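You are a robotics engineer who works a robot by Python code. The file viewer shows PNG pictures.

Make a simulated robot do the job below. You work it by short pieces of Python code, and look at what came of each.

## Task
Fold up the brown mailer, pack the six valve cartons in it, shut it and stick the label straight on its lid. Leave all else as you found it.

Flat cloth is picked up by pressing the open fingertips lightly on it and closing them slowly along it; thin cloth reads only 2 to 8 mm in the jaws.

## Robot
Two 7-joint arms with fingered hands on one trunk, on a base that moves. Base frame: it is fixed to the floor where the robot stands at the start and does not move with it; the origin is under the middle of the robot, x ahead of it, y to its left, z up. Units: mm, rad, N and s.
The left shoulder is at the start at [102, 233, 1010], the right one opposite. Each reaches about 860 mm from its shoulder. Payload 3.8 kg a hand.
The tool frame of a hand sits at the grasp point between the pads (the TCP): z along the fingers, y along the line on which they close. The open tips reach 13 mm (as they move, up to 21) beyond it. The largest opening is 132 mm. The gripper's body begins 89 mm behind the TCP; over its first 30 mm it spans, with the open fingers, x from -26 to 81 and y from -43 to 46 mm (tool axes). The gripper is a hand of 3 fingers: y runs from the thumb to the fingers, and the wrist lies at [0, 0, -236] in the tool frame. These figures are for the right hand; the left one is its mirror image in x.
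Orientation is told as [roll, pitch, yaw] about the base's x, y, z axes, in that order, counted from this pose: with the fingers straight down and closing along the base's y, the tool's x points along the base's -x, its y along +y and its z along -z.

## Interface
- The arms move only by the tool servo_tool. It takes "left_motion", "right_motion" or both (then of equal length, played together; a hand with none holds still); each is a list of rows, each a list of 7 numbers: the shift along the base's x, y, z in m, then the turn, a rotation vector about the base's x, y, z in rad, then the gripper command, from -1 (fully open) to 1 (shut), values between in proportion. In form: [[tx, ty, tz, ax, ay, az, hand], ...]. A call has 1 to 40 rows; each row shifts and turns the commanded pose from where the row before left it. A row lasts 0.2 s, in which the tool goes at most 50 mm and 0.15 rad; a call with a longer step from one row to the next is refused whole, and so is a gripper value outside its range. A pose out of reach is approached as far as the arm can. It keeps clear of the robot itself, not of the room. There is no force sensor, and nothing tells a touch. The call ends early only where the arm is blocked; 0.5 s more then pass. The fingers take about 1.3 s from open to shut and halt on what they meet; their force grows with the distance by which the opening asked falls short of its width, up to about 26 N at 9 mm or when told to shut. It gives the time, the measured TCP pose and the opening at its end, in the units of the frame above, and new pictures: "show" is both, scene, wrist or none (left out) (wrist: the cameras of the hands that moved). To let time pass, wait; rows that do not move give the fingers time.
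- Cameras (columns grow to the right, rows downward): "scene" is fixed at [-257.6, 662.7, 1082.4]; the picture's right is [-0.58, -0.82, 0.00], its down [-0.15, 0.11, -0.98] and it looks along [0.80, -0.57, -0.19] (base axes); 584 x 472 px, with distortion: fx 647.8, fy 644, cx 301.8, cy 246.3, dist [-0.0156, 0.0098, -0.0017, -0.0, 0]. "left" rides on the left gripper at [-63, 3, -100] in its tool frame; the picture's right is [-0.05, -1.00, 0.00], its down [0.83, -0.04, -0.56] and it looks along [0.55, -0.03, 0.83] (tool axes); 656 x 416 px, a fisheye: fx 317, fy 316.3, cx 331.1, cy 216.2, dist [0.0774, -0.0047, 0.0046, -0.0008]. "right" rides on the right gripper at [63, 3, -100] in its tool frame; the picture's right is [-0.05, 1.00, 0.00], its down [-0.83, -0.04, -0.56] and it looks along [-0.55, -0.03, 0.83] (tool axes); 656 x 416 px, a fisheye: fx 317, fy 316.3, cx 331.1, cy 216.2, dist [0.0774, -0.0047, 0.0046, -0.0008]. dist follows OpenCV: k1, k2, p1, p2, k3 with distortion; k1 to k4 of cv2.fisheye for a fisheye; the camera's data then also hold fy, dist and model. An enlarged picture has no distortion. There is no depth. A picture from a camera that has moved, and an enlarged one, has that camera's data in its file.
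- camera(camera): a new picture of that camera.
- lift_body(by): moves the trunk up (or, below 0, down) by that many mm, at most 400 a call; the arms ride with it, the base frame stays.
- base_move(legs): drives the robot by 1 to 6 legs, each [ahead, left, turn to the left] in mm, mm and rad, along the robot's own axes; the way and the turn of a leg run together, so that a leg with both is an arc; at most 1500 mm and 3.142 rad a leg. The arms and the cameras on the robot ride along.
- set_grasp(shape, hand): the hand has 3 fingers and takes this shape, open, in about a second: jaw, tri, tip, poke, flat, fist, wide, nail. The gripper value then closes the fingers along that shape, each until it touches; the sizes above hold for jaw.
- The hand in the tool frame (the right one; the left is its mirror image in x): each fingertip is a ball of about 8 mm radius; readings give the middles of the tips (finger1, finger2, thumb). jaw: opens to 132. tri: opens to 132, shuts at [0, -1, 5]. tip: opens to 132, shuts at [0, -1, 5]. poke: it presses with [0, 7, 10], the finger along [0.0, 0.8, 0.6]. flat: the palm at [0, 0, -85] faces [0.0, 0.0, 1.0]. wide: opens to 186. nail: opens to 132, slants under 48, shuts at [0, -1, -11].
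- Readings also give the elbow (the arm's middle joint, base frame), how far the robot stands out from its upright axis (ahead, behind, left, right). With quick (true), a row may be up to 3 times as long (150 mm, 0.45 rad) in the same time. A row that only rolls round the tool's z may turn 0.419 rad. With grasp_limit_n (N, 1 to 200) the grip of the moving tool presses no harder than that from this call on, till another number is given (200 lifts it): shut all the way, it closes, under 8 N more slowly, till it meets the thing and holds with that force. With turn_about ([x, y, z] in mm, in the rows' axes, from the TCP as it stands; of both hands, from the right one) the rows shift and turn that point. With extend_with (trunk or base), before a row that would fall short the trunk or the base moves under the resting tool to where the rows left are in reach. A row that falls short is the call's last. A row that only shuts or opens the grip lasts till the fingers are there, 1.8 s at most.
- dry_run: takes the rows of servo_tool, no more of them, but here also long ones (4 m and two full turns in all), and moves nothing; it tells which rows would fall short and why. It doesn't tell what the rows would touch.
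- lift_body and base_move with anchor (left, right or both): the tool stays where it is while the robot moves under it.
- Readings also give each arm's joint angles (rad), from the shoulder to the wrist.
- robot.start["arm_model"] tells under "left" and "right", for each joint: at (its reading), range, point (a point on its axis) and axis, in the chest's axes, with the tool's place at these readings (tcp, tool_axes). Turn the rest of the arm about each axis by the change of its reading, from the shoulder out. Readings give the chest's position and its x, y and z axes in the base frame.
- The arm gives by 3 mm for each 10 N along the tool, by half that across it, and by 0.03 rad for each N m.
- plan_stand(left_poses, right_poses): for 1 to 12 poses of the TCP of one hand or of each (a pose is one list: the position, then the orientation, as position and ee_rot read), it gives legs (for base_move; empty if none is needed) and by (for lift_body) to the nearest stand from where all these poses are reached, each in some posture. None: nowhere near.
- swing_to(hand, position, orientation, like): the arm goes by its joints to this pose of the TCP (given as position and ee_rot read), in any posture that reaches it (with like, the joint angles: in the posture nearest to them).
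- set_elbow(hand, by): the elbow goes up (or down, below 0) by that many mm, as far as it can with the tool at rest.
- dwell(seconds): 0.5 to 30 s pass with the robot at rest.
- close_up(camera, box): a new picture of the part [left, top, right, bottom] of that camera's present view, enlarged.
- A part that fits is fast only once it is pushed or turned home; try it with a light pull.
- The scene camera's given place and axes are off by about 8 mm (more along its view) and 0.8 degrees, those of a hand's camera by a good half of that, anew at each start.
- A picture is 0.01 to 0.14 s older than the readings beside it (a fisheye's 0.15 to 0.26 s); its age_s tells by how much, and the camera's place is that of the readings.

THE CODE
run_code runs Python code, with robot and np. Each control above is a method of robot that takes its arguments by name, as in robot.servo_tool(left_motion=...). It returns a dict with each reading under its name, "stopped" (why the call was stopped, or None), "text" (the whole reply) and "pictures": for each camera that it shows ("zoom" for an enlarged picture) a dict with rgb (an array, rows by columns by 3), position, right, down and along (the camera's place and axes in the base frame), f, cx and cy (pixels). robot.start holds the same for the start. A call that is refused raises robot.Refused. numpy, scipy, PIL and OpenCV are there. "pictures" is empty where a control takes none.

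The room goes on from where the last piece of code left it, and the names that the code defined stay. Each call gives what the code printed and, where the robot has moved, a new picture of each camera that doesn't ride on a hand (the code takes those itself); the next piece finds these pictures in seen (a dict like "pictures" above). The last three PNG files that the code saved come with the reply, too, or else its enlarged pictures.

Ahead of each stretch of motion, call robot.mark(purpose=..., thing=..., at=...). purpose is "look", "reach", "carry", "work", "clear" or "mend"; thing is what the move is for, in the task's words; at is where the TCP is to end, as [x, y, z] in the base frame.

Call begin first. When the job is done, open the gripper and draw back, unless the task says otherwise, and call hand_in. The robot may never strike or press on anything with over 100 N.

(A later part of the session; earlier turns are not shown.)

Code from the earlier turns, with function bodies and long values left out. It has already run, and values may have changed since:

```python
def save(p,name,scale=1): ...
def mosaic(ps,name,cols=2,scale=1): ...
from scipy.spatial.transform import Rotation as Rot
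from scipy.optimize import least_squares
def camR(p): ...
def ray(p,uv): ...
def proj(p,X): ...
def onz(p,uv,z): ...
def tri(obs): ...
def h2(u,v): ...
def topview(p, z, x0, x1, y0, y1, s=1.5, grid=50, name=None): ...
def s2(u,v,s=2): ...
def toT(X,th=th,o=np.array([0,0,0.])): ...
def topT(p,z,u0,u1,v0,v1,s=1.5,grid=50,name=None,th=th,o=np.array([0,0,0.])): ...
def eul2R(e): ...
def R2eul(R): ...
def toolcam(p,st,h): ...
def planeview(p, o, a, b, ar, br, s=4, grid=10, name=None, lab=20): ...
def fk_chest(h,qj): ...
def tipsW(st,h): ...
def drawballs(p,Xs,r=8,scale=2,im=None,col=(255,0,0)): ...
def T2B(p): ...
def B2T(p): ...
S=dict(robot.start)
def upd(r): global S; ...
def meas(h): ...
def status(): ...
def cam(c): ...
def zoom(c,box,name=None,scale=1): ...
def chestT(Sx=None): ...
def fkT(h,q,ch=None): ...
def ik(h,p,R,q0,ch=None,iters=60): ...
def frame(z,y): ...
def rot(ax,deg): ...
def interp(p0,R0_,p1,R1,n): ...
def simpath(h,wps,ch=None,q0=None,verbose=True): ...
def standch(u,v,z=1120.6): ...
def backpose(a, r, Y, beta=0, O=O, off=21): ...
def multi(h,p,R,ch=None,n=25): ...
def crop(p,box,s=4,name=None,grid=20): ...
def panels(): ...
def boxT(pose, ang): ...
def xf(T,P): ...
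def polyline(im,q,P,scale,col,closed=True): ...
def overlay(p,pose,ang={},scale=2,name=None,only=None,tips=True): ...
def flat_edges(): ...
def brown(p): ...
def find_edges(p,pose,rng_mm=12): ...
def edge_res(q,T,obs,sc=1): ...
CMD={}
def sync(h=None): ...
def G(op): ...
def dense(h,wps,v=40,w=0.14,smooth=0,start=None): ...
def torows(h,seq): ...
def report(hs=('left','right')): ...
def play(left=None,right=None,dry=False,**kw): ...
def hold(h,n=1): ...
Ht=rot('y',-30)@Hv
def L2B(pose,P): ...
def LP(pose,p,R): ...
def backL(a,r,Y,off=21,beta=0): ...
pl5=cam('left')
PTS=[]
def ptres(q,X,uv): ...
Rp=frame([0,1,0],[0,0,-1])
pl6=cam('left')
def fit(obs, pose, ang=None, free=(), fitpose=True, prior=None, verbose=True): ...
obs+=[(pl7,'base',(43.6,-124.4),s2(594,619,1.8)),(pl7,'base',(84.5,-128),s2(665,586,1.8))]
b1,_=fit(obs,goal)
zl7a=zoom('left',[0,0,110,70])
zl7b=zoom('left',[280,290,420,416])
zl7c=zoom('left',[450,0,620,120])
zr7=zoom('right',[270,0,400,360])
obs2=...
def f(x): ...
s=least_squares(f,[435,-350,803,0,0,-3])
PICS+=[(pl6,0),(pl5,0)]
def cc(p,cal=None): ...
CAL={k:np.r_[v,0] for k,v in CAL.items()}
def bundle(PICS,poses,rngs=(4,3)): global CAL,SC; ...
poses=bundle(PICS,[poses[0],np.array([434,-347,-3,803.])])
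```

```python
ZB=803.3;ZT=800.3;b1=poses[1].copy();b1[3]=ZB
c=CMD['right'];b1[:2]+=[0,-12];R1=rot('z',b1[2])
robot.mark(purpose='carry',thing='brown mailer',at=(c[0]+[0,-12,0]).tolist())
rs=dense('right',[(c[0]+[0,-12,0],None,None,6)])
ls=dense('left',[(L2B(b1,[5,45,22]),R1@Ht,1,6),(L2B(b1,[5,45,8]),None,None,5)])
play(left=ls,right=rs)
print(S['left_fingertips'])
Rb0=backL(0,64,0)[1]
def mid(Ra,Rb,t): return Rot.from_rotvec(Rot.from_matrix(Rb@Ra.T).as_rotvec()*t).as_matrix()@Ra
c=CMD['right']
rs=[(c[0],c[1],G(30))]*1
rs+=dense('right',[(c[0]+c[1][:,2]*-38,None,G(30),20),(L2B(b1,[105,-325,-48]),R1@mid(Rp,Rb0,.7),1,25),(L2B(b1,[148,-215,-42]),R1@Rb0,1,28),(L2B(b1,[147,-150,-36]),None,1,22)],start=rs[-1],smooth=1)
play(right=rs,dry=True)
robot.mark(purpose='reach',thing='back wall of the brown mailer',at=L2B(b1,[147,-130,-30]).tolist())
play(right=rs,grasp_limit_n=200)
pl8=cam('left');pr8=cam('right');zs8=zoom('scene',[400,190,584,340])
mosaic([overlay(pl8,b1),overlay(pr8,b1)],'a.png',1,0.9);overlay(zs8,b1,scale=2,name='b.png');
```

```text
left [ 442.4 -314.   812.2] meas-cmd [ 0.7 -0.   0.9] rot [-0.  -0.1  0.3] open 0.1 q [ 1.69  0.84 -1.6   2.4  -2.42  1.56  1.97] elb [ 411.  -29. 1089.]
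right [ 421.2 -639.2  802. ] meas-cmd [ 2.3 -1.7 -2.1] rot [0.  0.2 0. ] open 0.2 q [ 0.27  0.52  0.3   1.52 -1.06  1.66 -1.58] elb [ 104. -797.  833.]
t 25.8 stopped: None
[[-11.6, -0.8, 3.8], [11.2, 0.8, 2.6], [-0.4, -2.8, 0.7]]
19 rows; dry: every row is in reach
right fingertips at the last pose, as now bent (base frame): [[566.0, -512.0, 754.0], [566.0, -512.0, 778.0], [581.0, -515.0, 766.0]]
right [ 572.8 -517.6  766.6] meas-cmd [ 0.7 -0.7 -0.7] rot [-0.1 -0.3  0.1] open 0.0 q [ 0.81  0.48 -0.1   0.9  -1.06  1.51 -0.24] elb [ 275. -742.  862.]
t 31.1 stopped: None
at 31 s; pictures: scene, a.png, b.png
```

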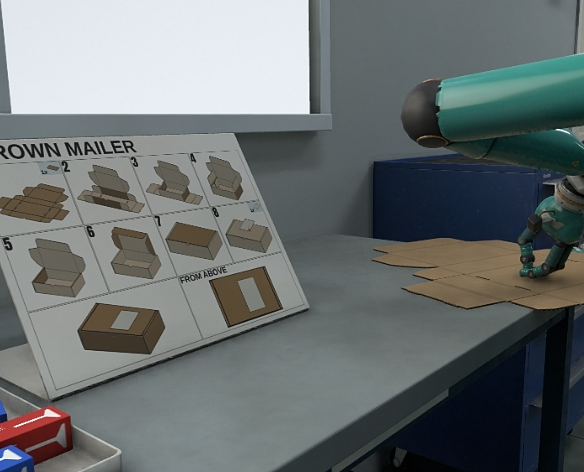

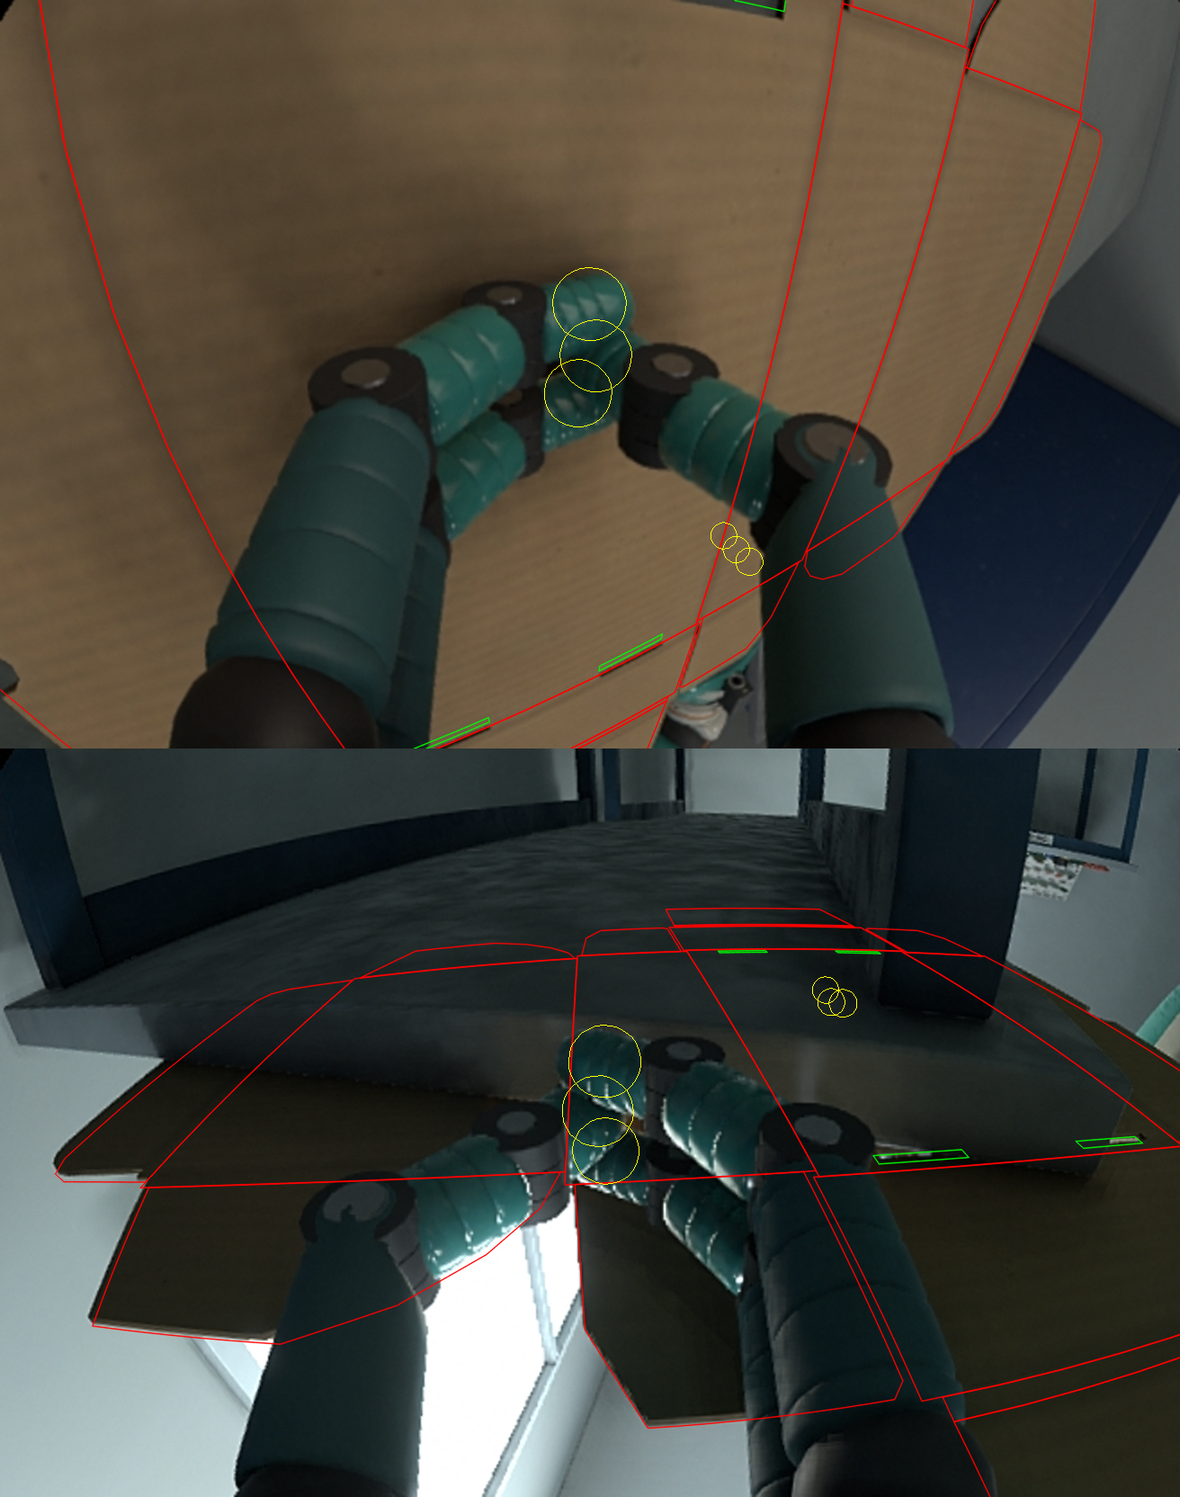

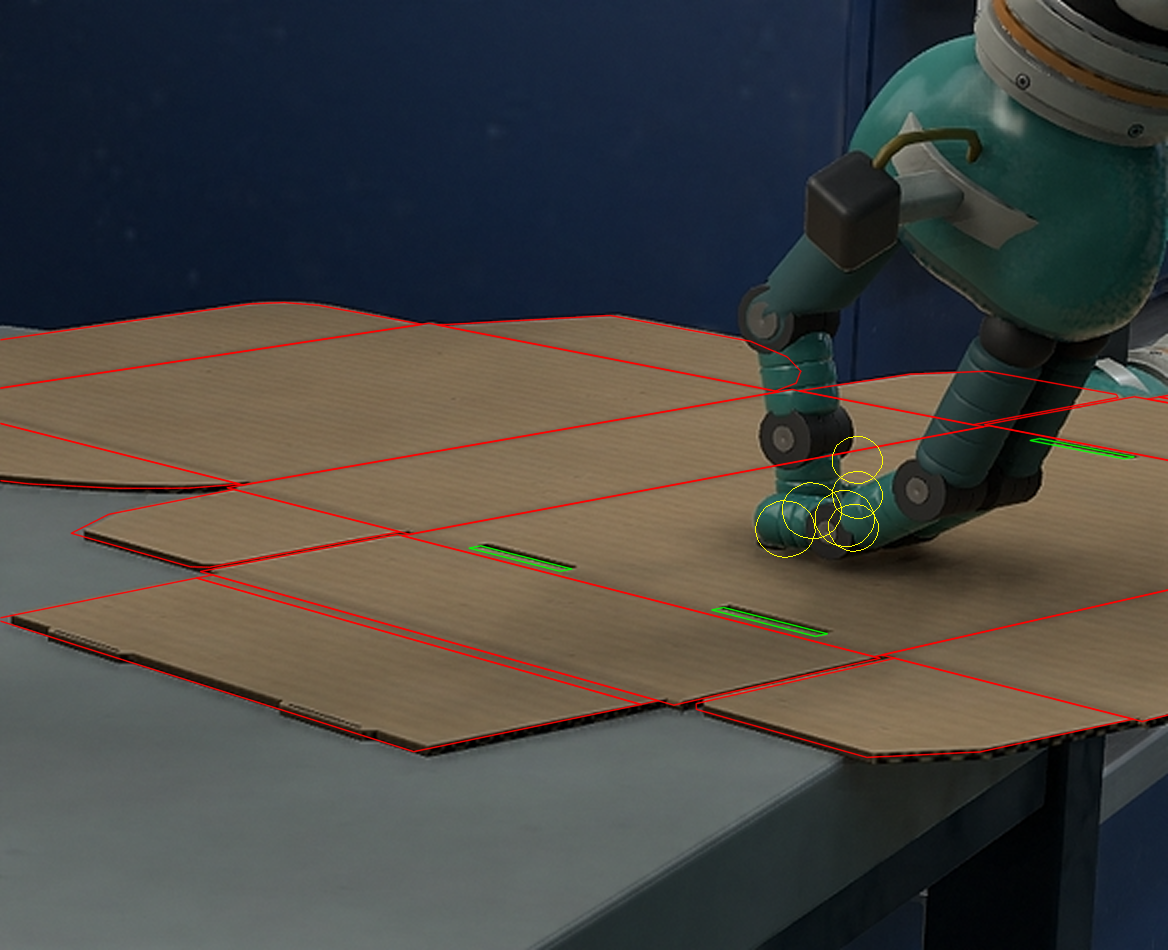

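```python
b1[:2]+=[0,-2.5]
c=CMD['left']
ls=dense('left',[(c[0]+[0,0,-6],None,None,3)])
def Yb(a): return float(np.interp(a,[-10,15,40],[-128,-128,-116]))
rs=dense('right',[(*LP(b1,*backL(-8,63,-130)),1,12)])
rs+=[(*LP(b1,*backL(a,63,Yb(a))),1.) for a in np.arange(-2,46,5.9)]
robot.mark(purpose='work',thing='back wall of the brown mailer',at=LP(b1,*backL(105,63,-116))[0].tolist())
play(left=ls,right=rs)
print(S['left_fingertips'],S['right_fingertips'])
def look(pose,ang,box=[380,120,584,340]):
    global pL,pR,zS
    pL=cam('left');pR=cam('right');zS=zoom('scene',box)
    mosaic([overlay(pL,pose,ang),overlay(pR,pose,ang)],'a.png',1,0.85);overlay(zS,pose,ang,scale=2,name='b.png')
look(b1,{'back':45})
```

```text
left [ 441.5 -314.   812.4] meas-cmd [-0.2 -0.   7.1] rot [-0.1 -0.4  0.2] open 0.1 q [ 1.68  0.83 -1.6   2.4  -2.43  1.56  1.97] elb [ 412.  -32. 1089.]
right [ 572.3 -489.3  829. ] meas-cmd [ 1.3 -4.  -2.1] rot [-0.3 -0.3 -0.2] open 0.0 q [ 0.75  0.44 -0.02  1.21 -1.16  1.42 -0.77] elb [ 261. -738.  854.]
t 33.8 stopped: None
[[-12.1, -1.8, 1.6], [12.1, -2.3, 0.7], [-0.3, -5.8, 3.1]] [[11.2, 2.6, 4.4], [-12.1, 1.8, 3.4], [0.7, 0.5, 0.7]]
at 34 s; pictures: scene, a.png, b.png
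```

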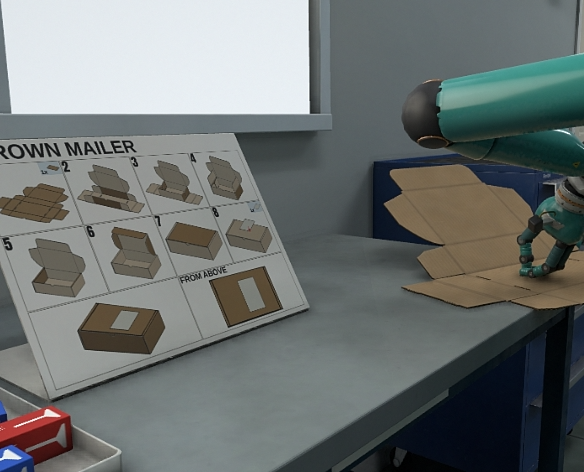

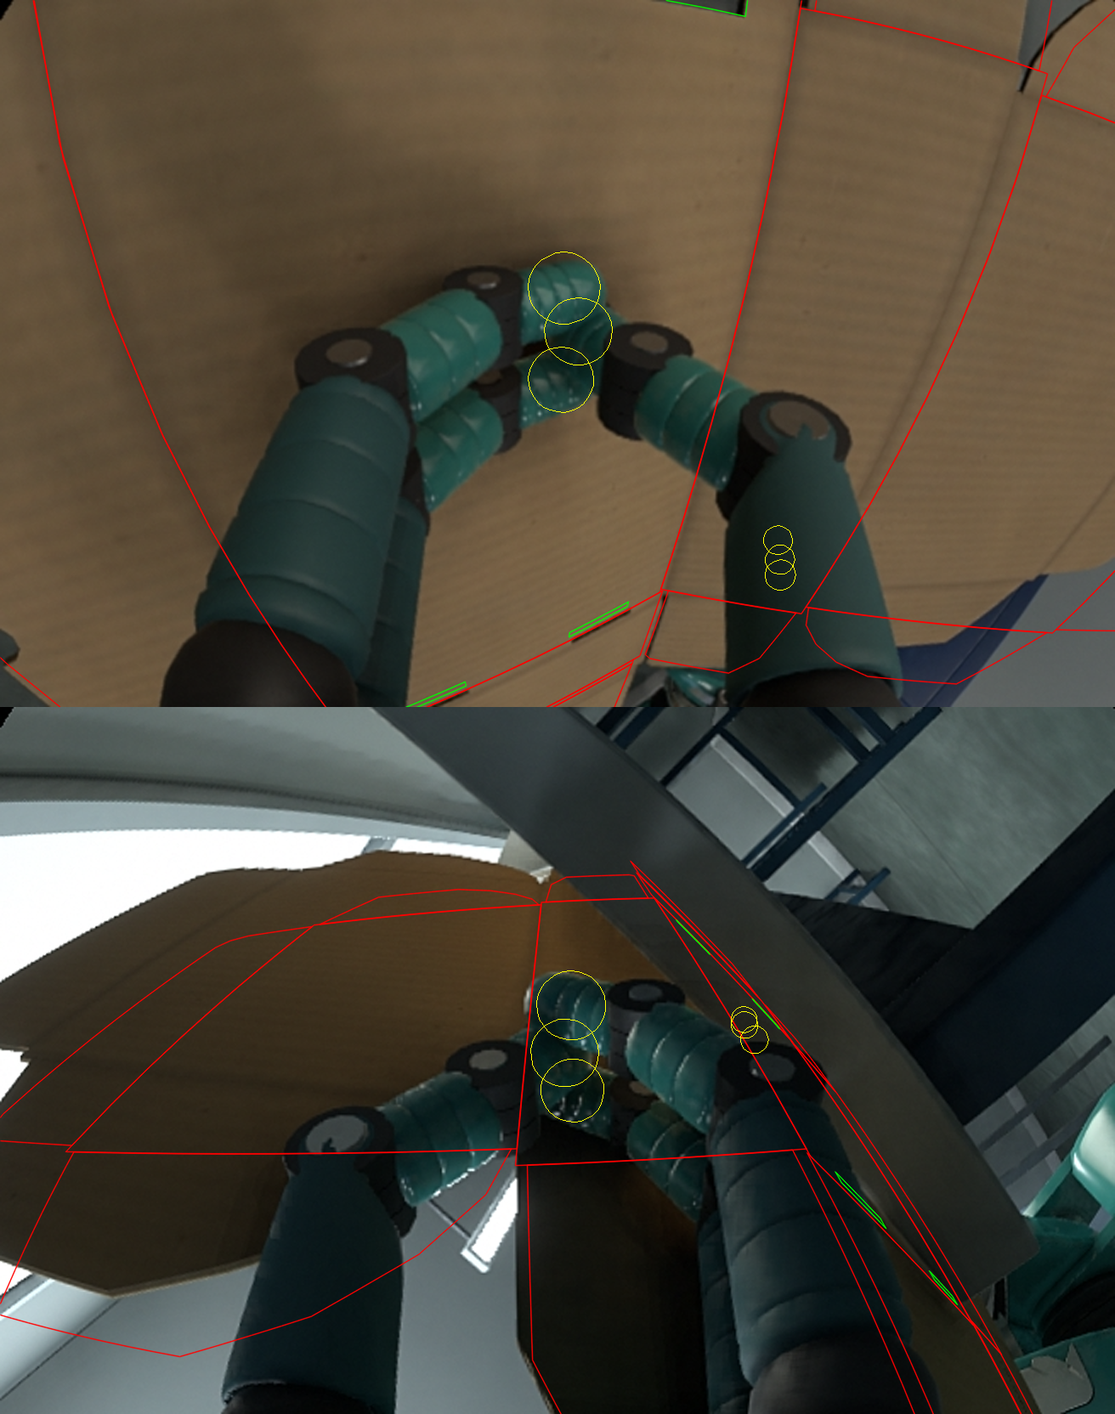

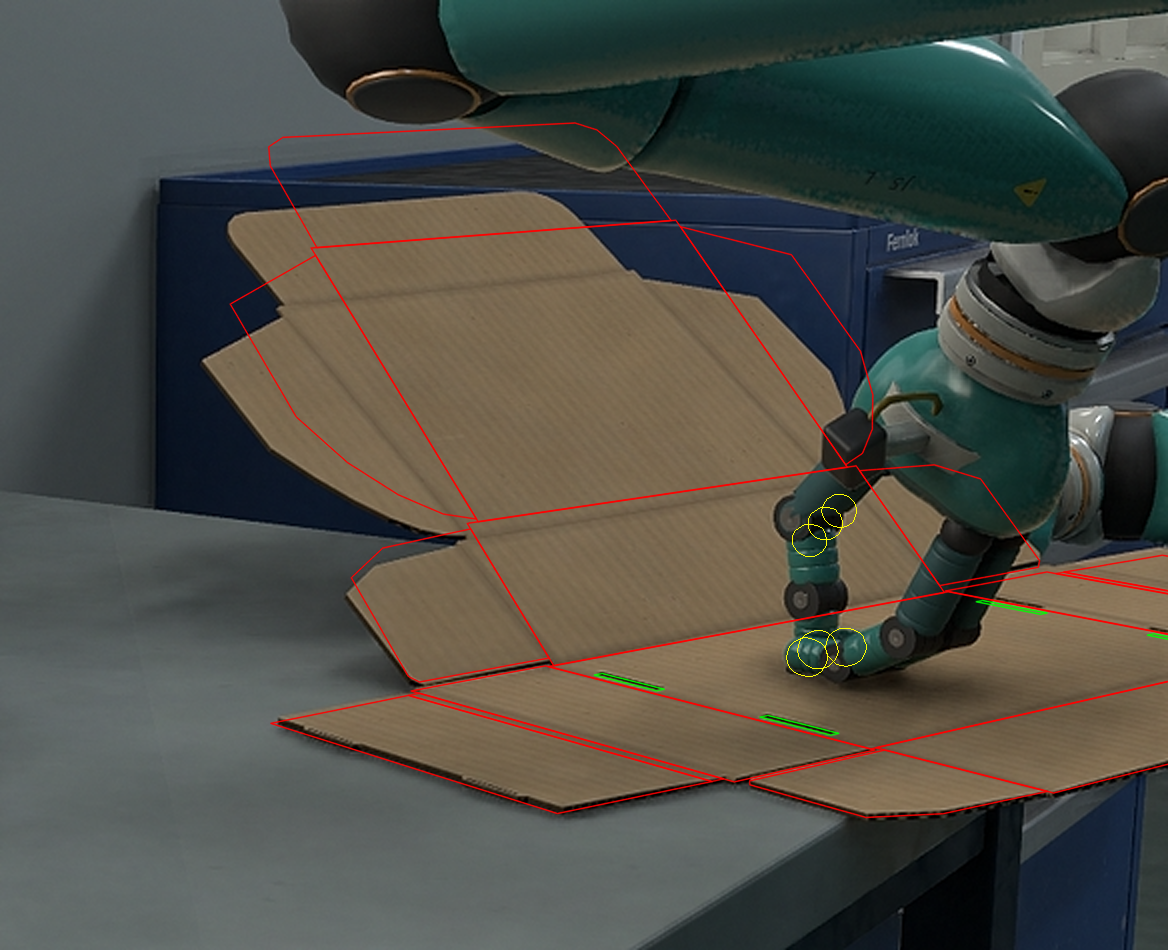

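```python
rs=[(*LP(b1,*backL(a,62,-116)),1.) for a in np.arange(52,116,7)]
play(right=rs)
print(S['left_fingertips'],S['right_fingertips'])
look(b1,{'back':108},[380,80,584,330])
```

```text
right [ 507.6 -482.1  869.9] meas-cmd [ 2.4 -0.7  0.3] rot [-0.3 -0.3 -0.3] open 0.0 q [ 0.56  0.38  0.1   1.63 -1.27  1.42 -1.75] elb [ 197. -734.  820.]
t 36.3 stopped: None
[[-12.1, -1.8, 1.6], [12.1, -2.3, 0.7], [0.0, -4.4, 2.8]] [[11.2, 2.6, 4.4], [-12.1, 1.8, 3.4], [0.7, 0.5, 0.7]]
at 36 s; pictures: scene, a.png, b.png
```

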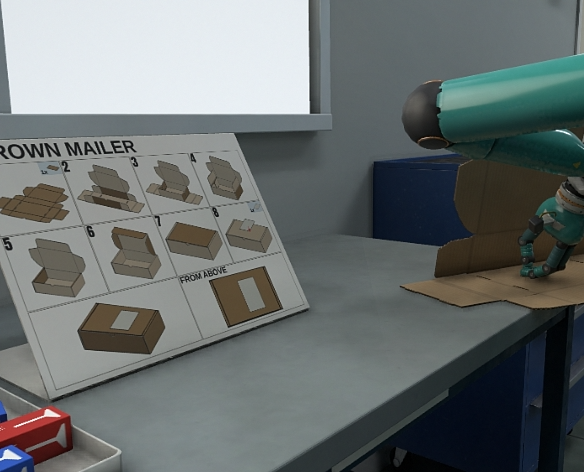

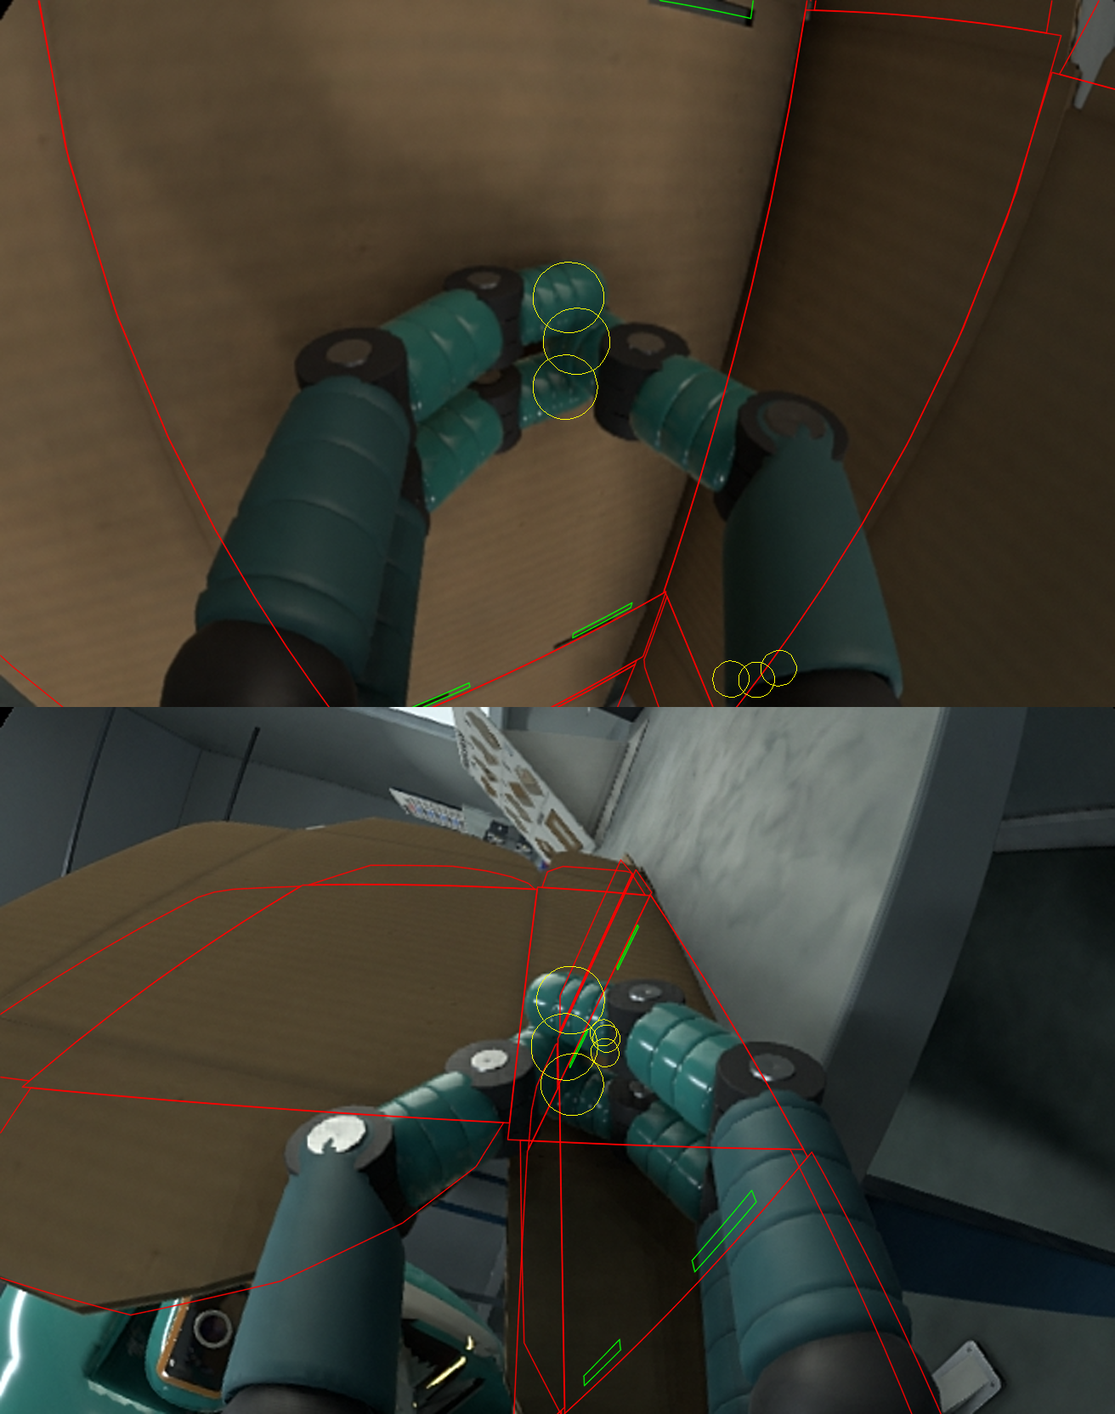

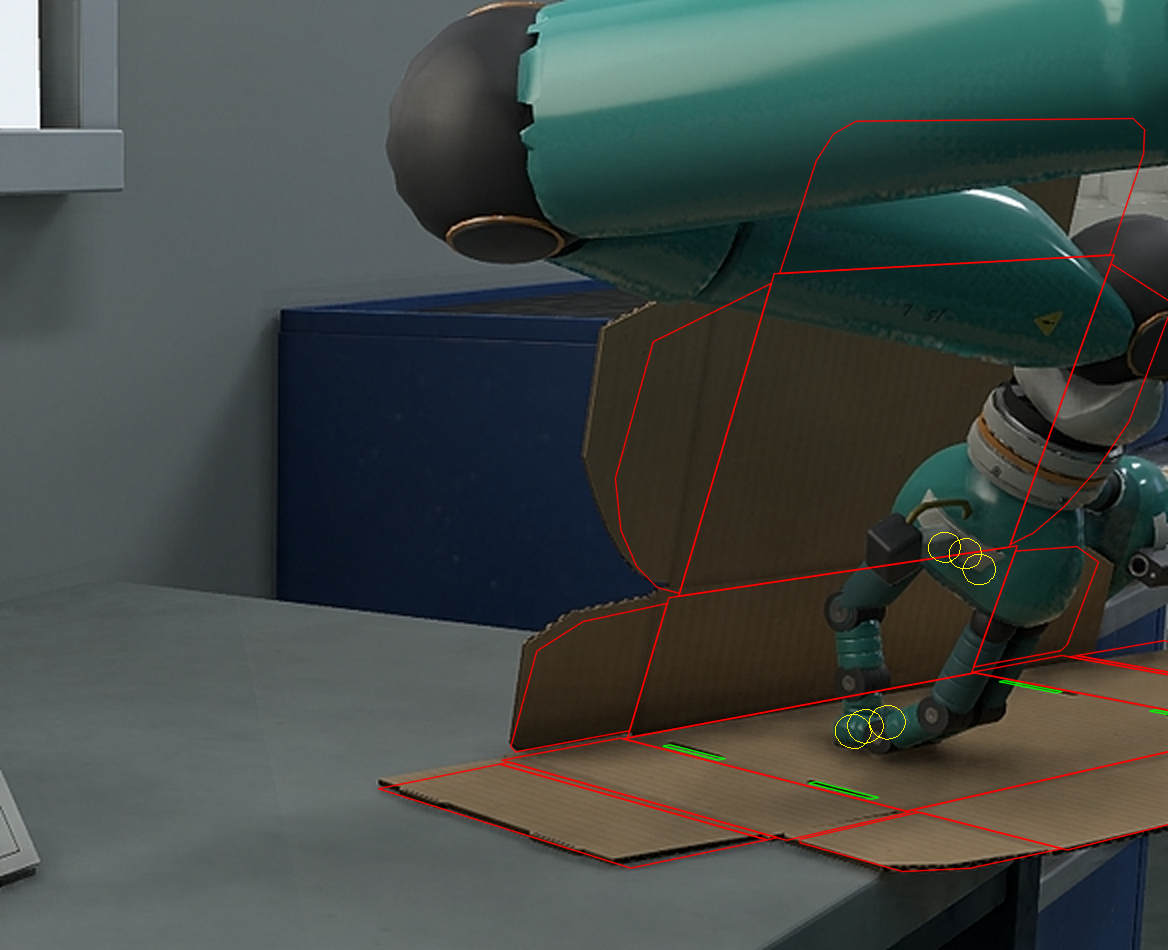

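```python
pL9,pR9,zS9=pL,pR,zS
o=[(zS9,'base',P,s2(*uv)) for uv,P in(((616,859),(-76.8,288.5)),((379,780),(76.8,288.5)),((697,749),(43.6,124.4)),((841,787),(-43.6,124.4)),((1048,690),(43.6,-124.4)))]
o+=[(pL9,'base',(60.6,122.1),s2(752,25,1.7)),(zS9,'beL',(140.5,206),s2(524,643)),(zS9,'wL',(290,186),s2(603,325)),(zS9,'wL',(225,186),s2(585,455))]
b2,a2=fit(o,b1,{'back':101,'lid':0},('back','lid'))
rs=[(*LP(b1,*backL(a,62,-116)),1.) for a in (105,95,85,75)]
play(right=rs)
look(b2,{'back':80},[380,80,584,330])
```

```text
pose [ 430.2 -362.5   -5.5  803.3] {'back': 99.3, 'lid': 0.3} res [-0.2  1.9 -1.2  1.6  0.   0.6  0.2  1.  -0.1 -1.1 -0.2  1.8  0.4 -1.2  0.5 -2.  -0.6  2.7]
Traceback (most recent call last):
  File "code36", line 7, in <module>
    play(right=rs)
    ~~~~^^^^^^^^^^
  File "code18", line 41, in play
    r=upd(robot.servo_tool(**{h+'_motion':torows(h,s[i:i+40]) for h,s in seqs.items()},**kw))
          ~~~~~~~~~~~~~~~~^^^^^^^^^^^^^^^^^^^^^^^^^^^^^^^^^^^^^^^^^^^^^^^^^^^^^^^^^^^^^^^^^^
Refused: row 1 steps farther than a row can; nothing moved
at 36 s; pictures: scene
```

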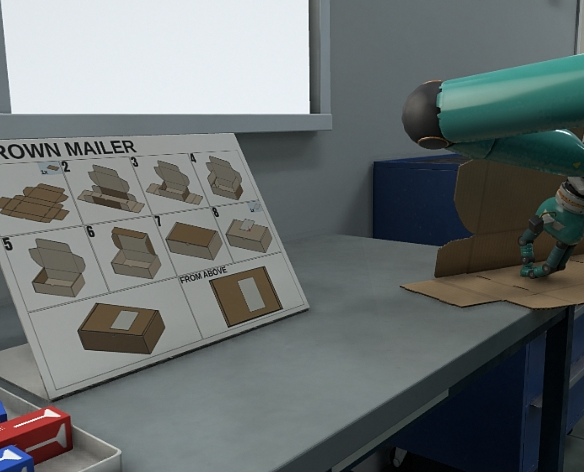

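```python
rs=[(*LP(b1,*backL(a,62,-116)),1.) for a in (107,99,91,83)]
play(right=rs)
look(b2,{'back':75},[380,80,584,330])
```

```text
right [ 542.6 -484.4  860.3] meas-cmd [ 1.6 -0.9 -1.6] rot [-0.1  0.2  0.1] open 0.0 q [ 0.66  0.42  0.05  1.45 -1.22  1.42 -1.27] elb [ 230. -737.  837.]
t 37.6 stopped: None
at 38 s; pictures: scene, a.png, b.png
```

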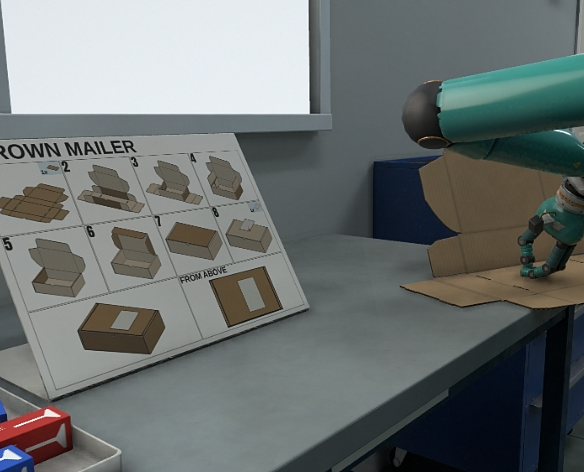

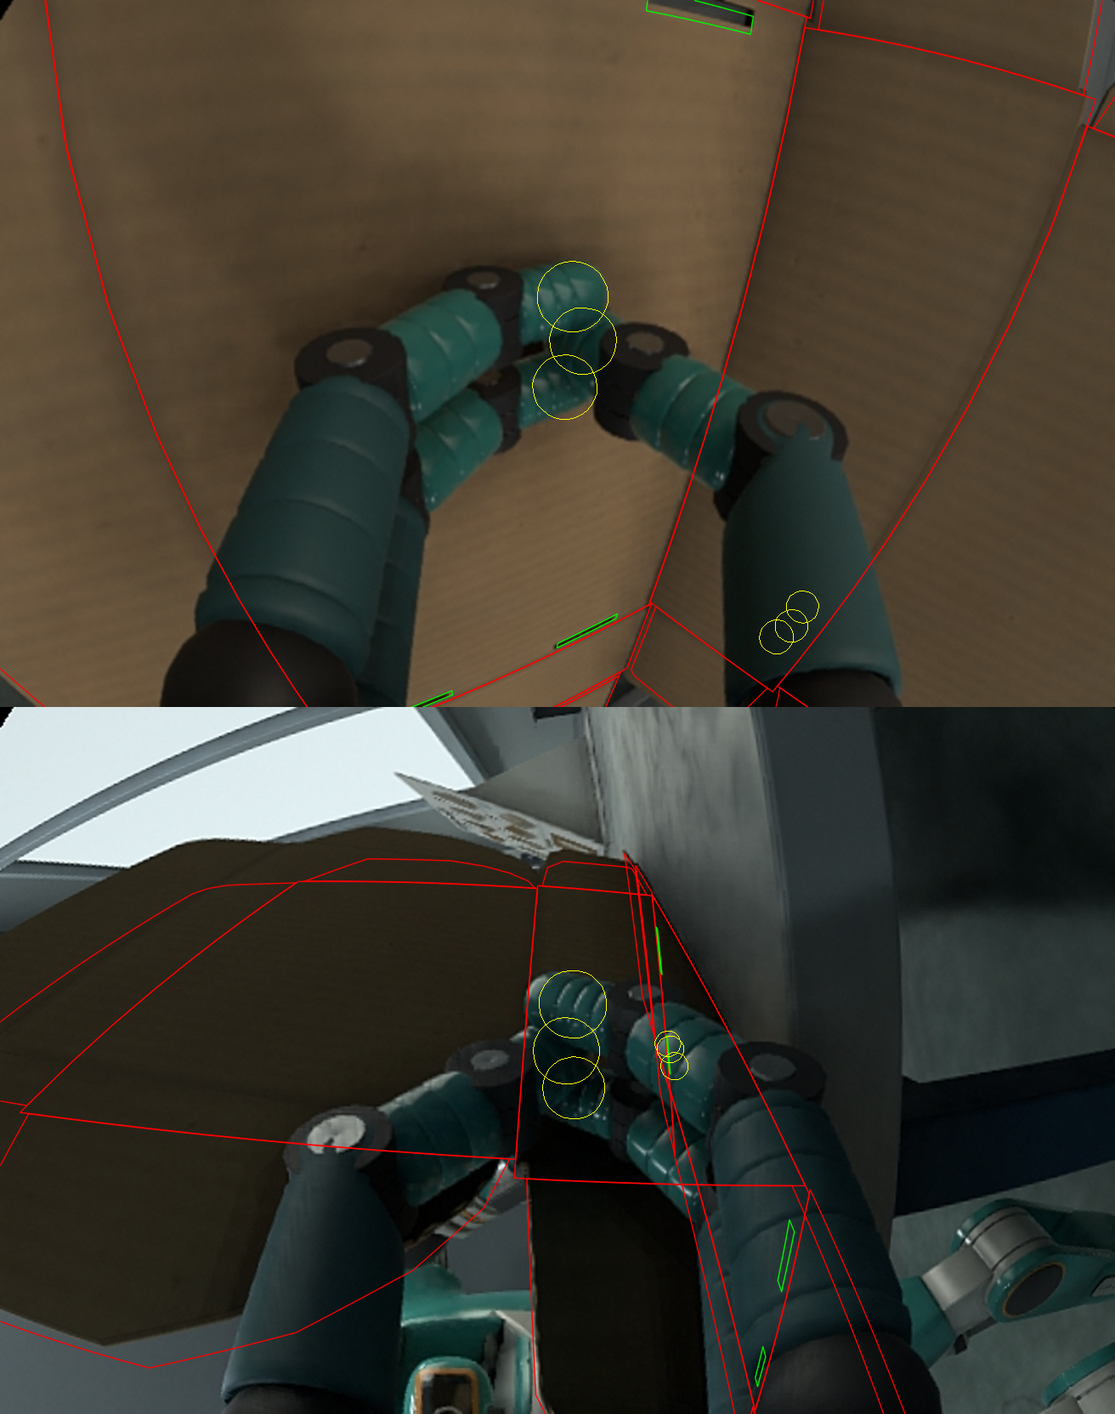

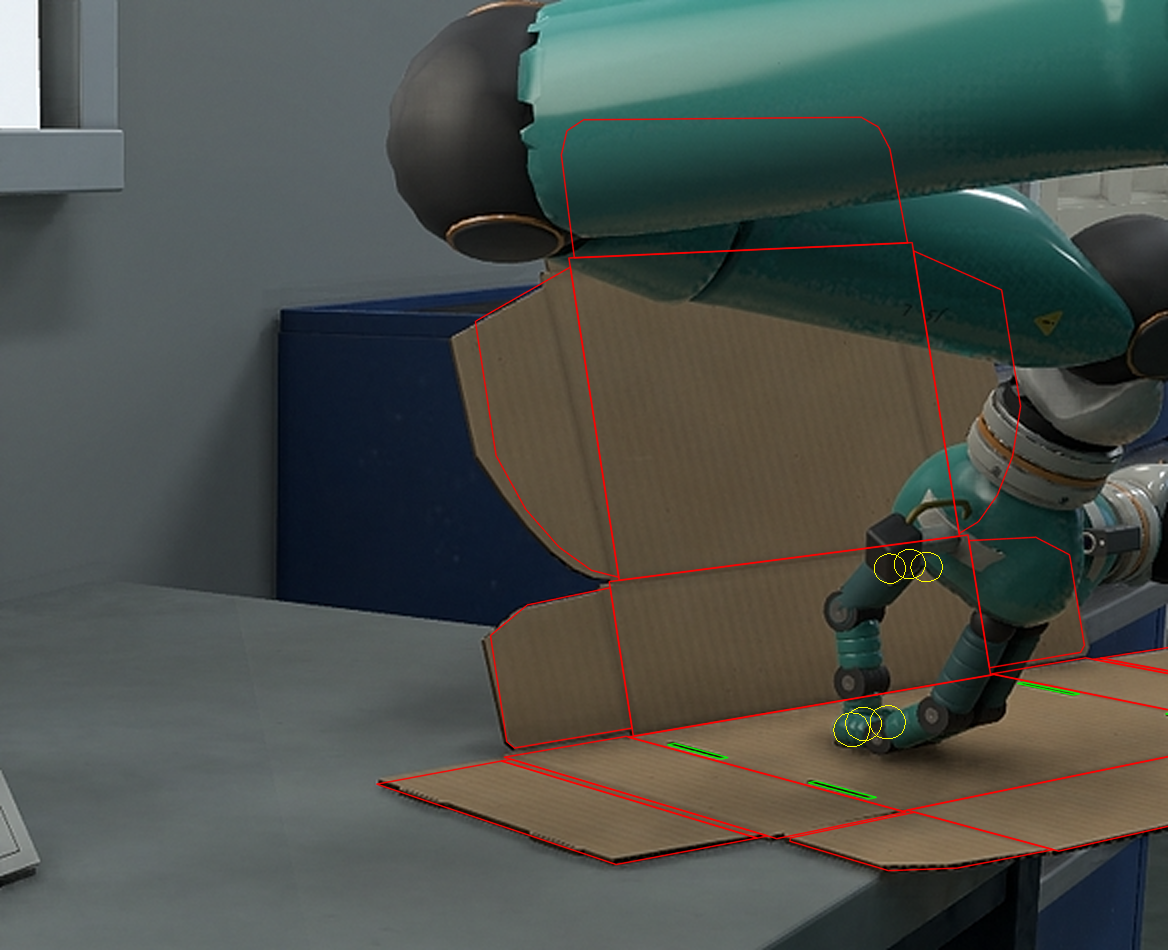

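```python
o=[(zS,'beL',(140.5,206),s2(485,641)),(zS,'wL',(290,186),s2(454,338)),(zS,'wL',(225,186),s2(477,456))]
_,a3=fit(o,b2,{'back':71,'lid':0},('back','lid'),fitpose=False)
def inpanel(pose,ang,k,X): 
    T=boxT(pose,ang)[k];return (np.asarray(X)-T[:3,3])@T[:3,:3]
print(inpanel(b2,a3,'back',tipsW(S,'right')),inpanel(b2,a2,'back',tipsW(pR9['S'],'right')))
mosaic([crop(pR9,[260,120,460,320],3),crop(pR,[260,120,460,320],3)],'a.png')
zoom('right',[260,130,420,290],'b.png',1.4);
```

```text
pose [ 430.2 -362.5   -5.5  803.3] {'back': 70.1, 'lid': -0.0} res [-0.8 -2.2 -1.2 -3.8  1.1  2. ]
[[ 149.94  -105.864  -30.464]
 [ 145.59  -107.729   -7.613]
 [ 149.726 -109.939  -19.895]] [[ 147.832 -106.94   -28.035]
 [ 142.185 -108.656   -5.458]
 [ 146.96  -110.976  -17.485]]
at 38 s; pictures: a.png, b.png
```

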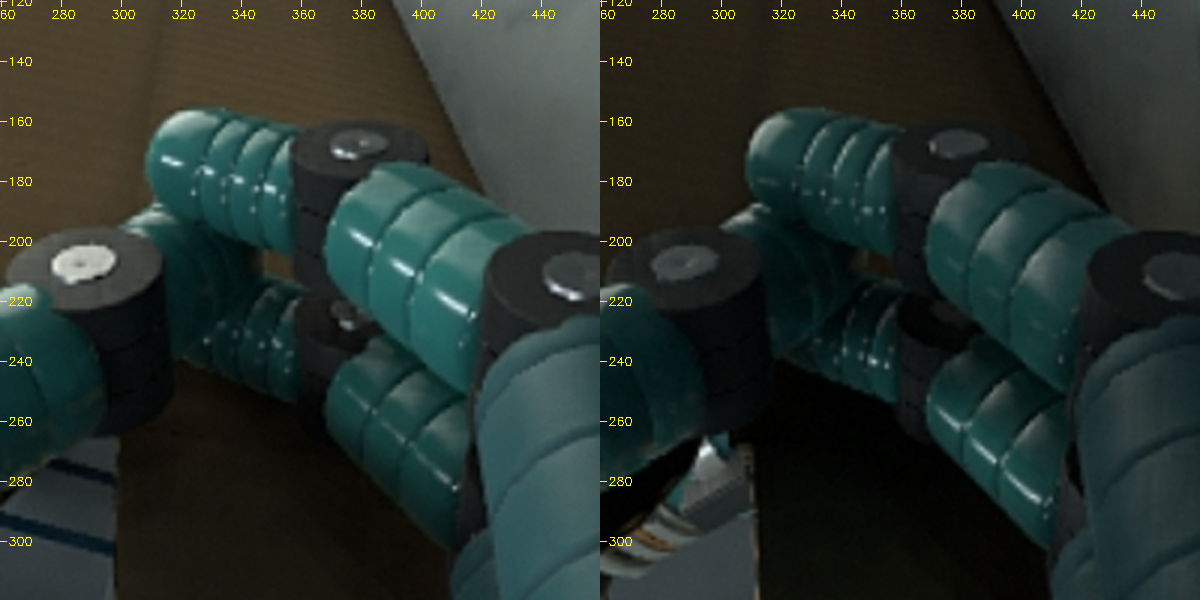

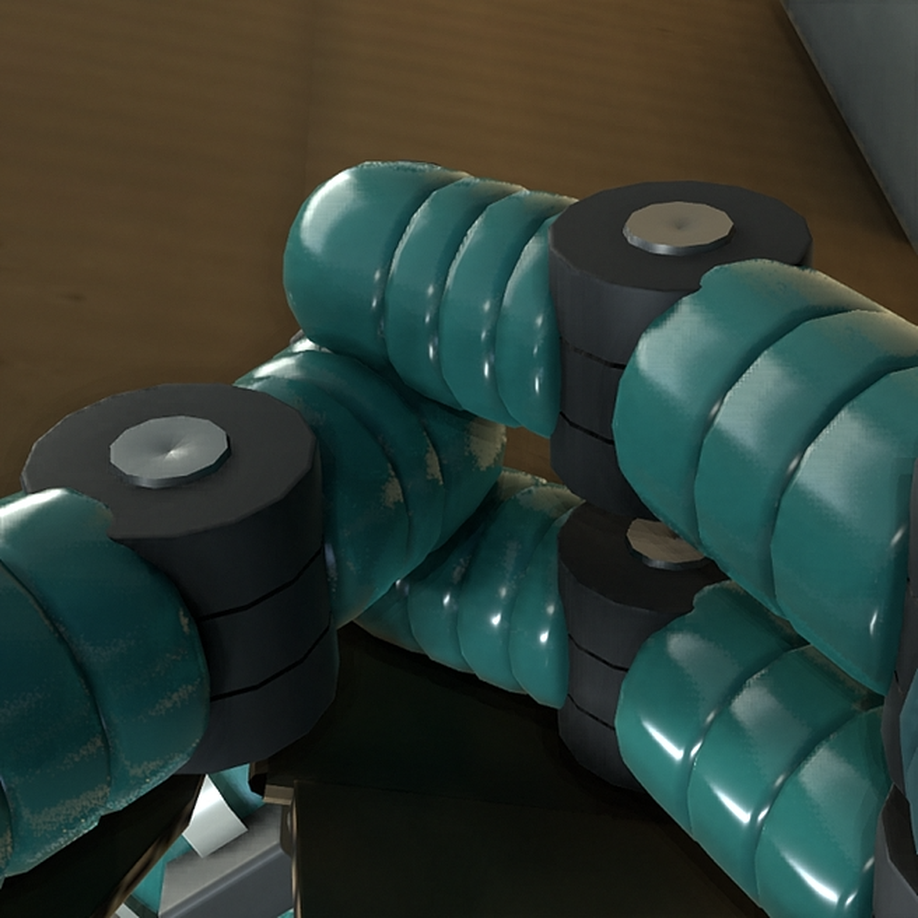

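```python
rs=[(*LP(b1,*backL(a,62,-116)),1.) for a in (75,67,59)]
play(right=rs)
look(b2,{'back':55},[380,80,584,330])
```

```text
right [ 563.2 -486.   842.8] meas-cmd [ 1.1 -1.3 -1.3] rot [-0.1  0.   0.1] open 0.0 q [ 0.73  0.44 -0.01  1.29 -1.17  1.41 -0.95] elb [ 253. -741.  845.]
t 38.7 stopped: None
at 39 s; pictures: scene, a.png, b.png
```

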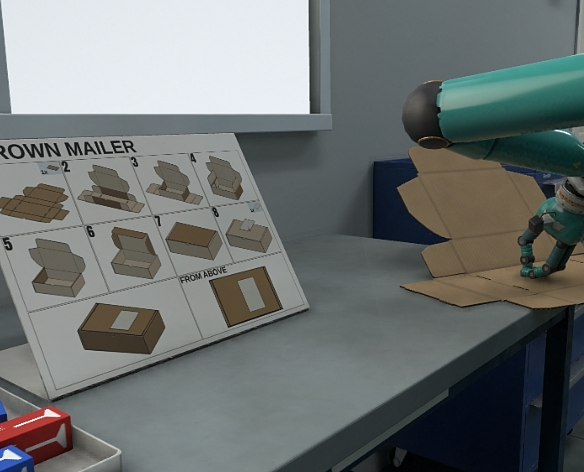

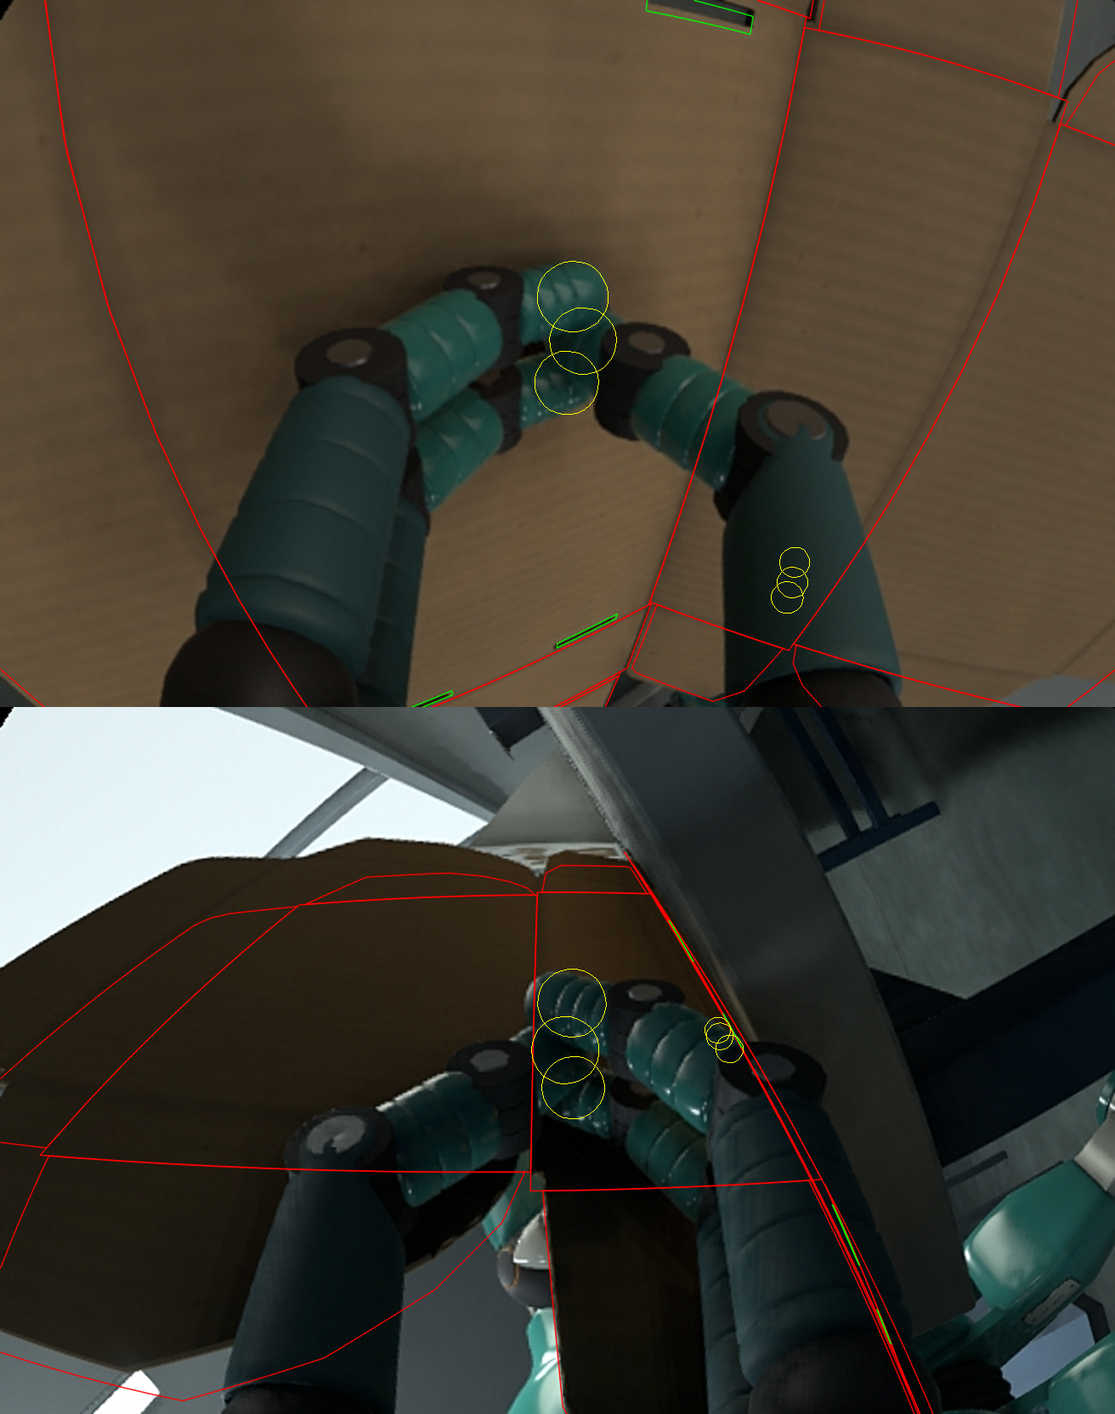

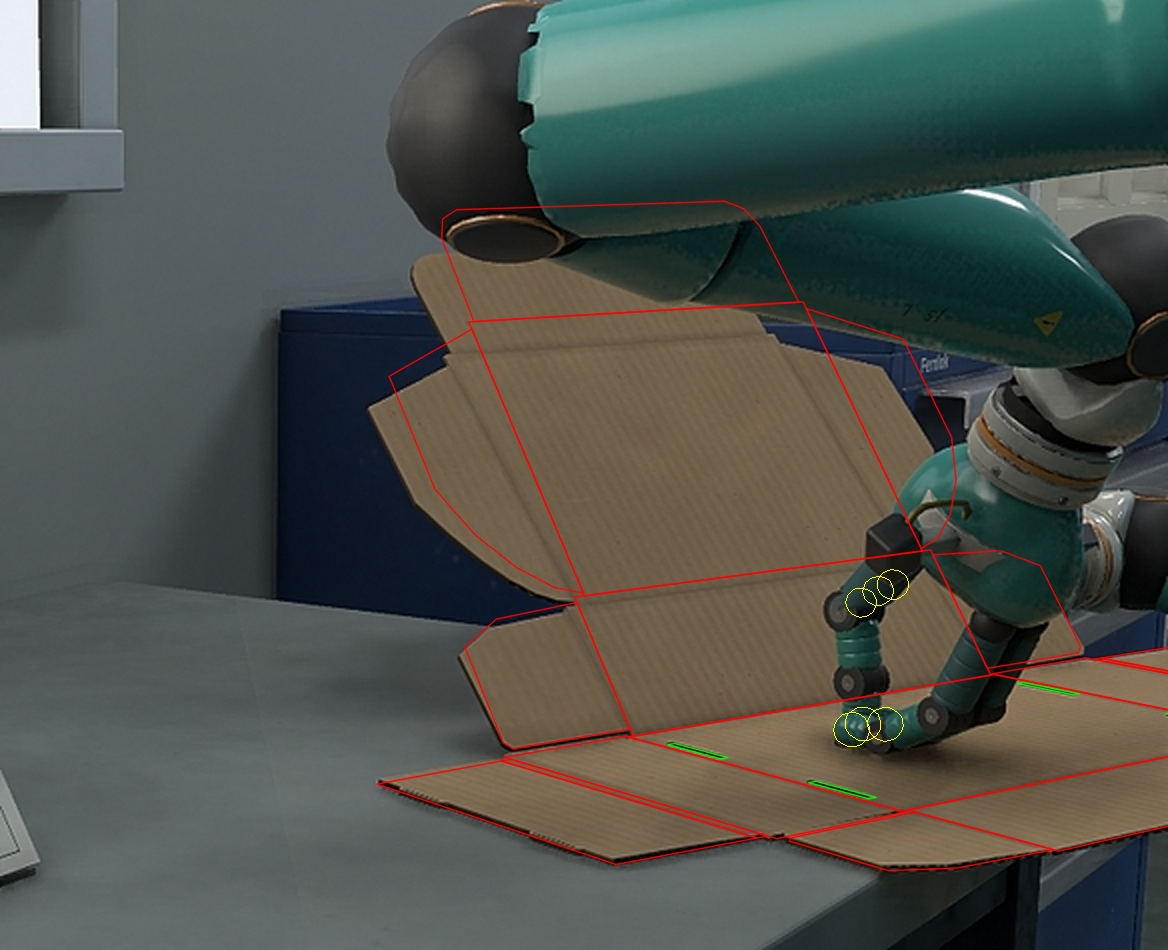

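```python
o=[(zS,'beL',(140.5,206),s2(461,657)),(zS,'wL',(290,186),s2(370,409)),(zS,'wL',(225,186),s2(414,499)),(zS,'lid',(318.5,121.5),s2(445,356)),(zS,'lid',(318.5,-121.5),s2(775,335)),(zS,'wR',(290,-186),s2(881,367))]
_,a4=fit(o,b2,{'back':50,'lid':0},('back','lid'),fitpose=False)
print(inpanel(b2,a4,'back',tipsW(S,'right')))
zoom('right',[260,130,420,290],'b.png',1.4);
```

```text
pose [ 430.2 -362.5   -5.5  803.3] {'back': 51.6, 'lid': -5.5} res [-0.2 -3.5 -2.8 -2.7  2.6  2.8 -2.8 -0.9 -2.3 -1.8 -3.3 -2. ]
[[ 150.513 -105.592  -35.11 ]
 [ 148.339 -107.327  -11.941]
 [ 151.343 -109.582  -24.539]]
at 39 s; pictures: b.png
```

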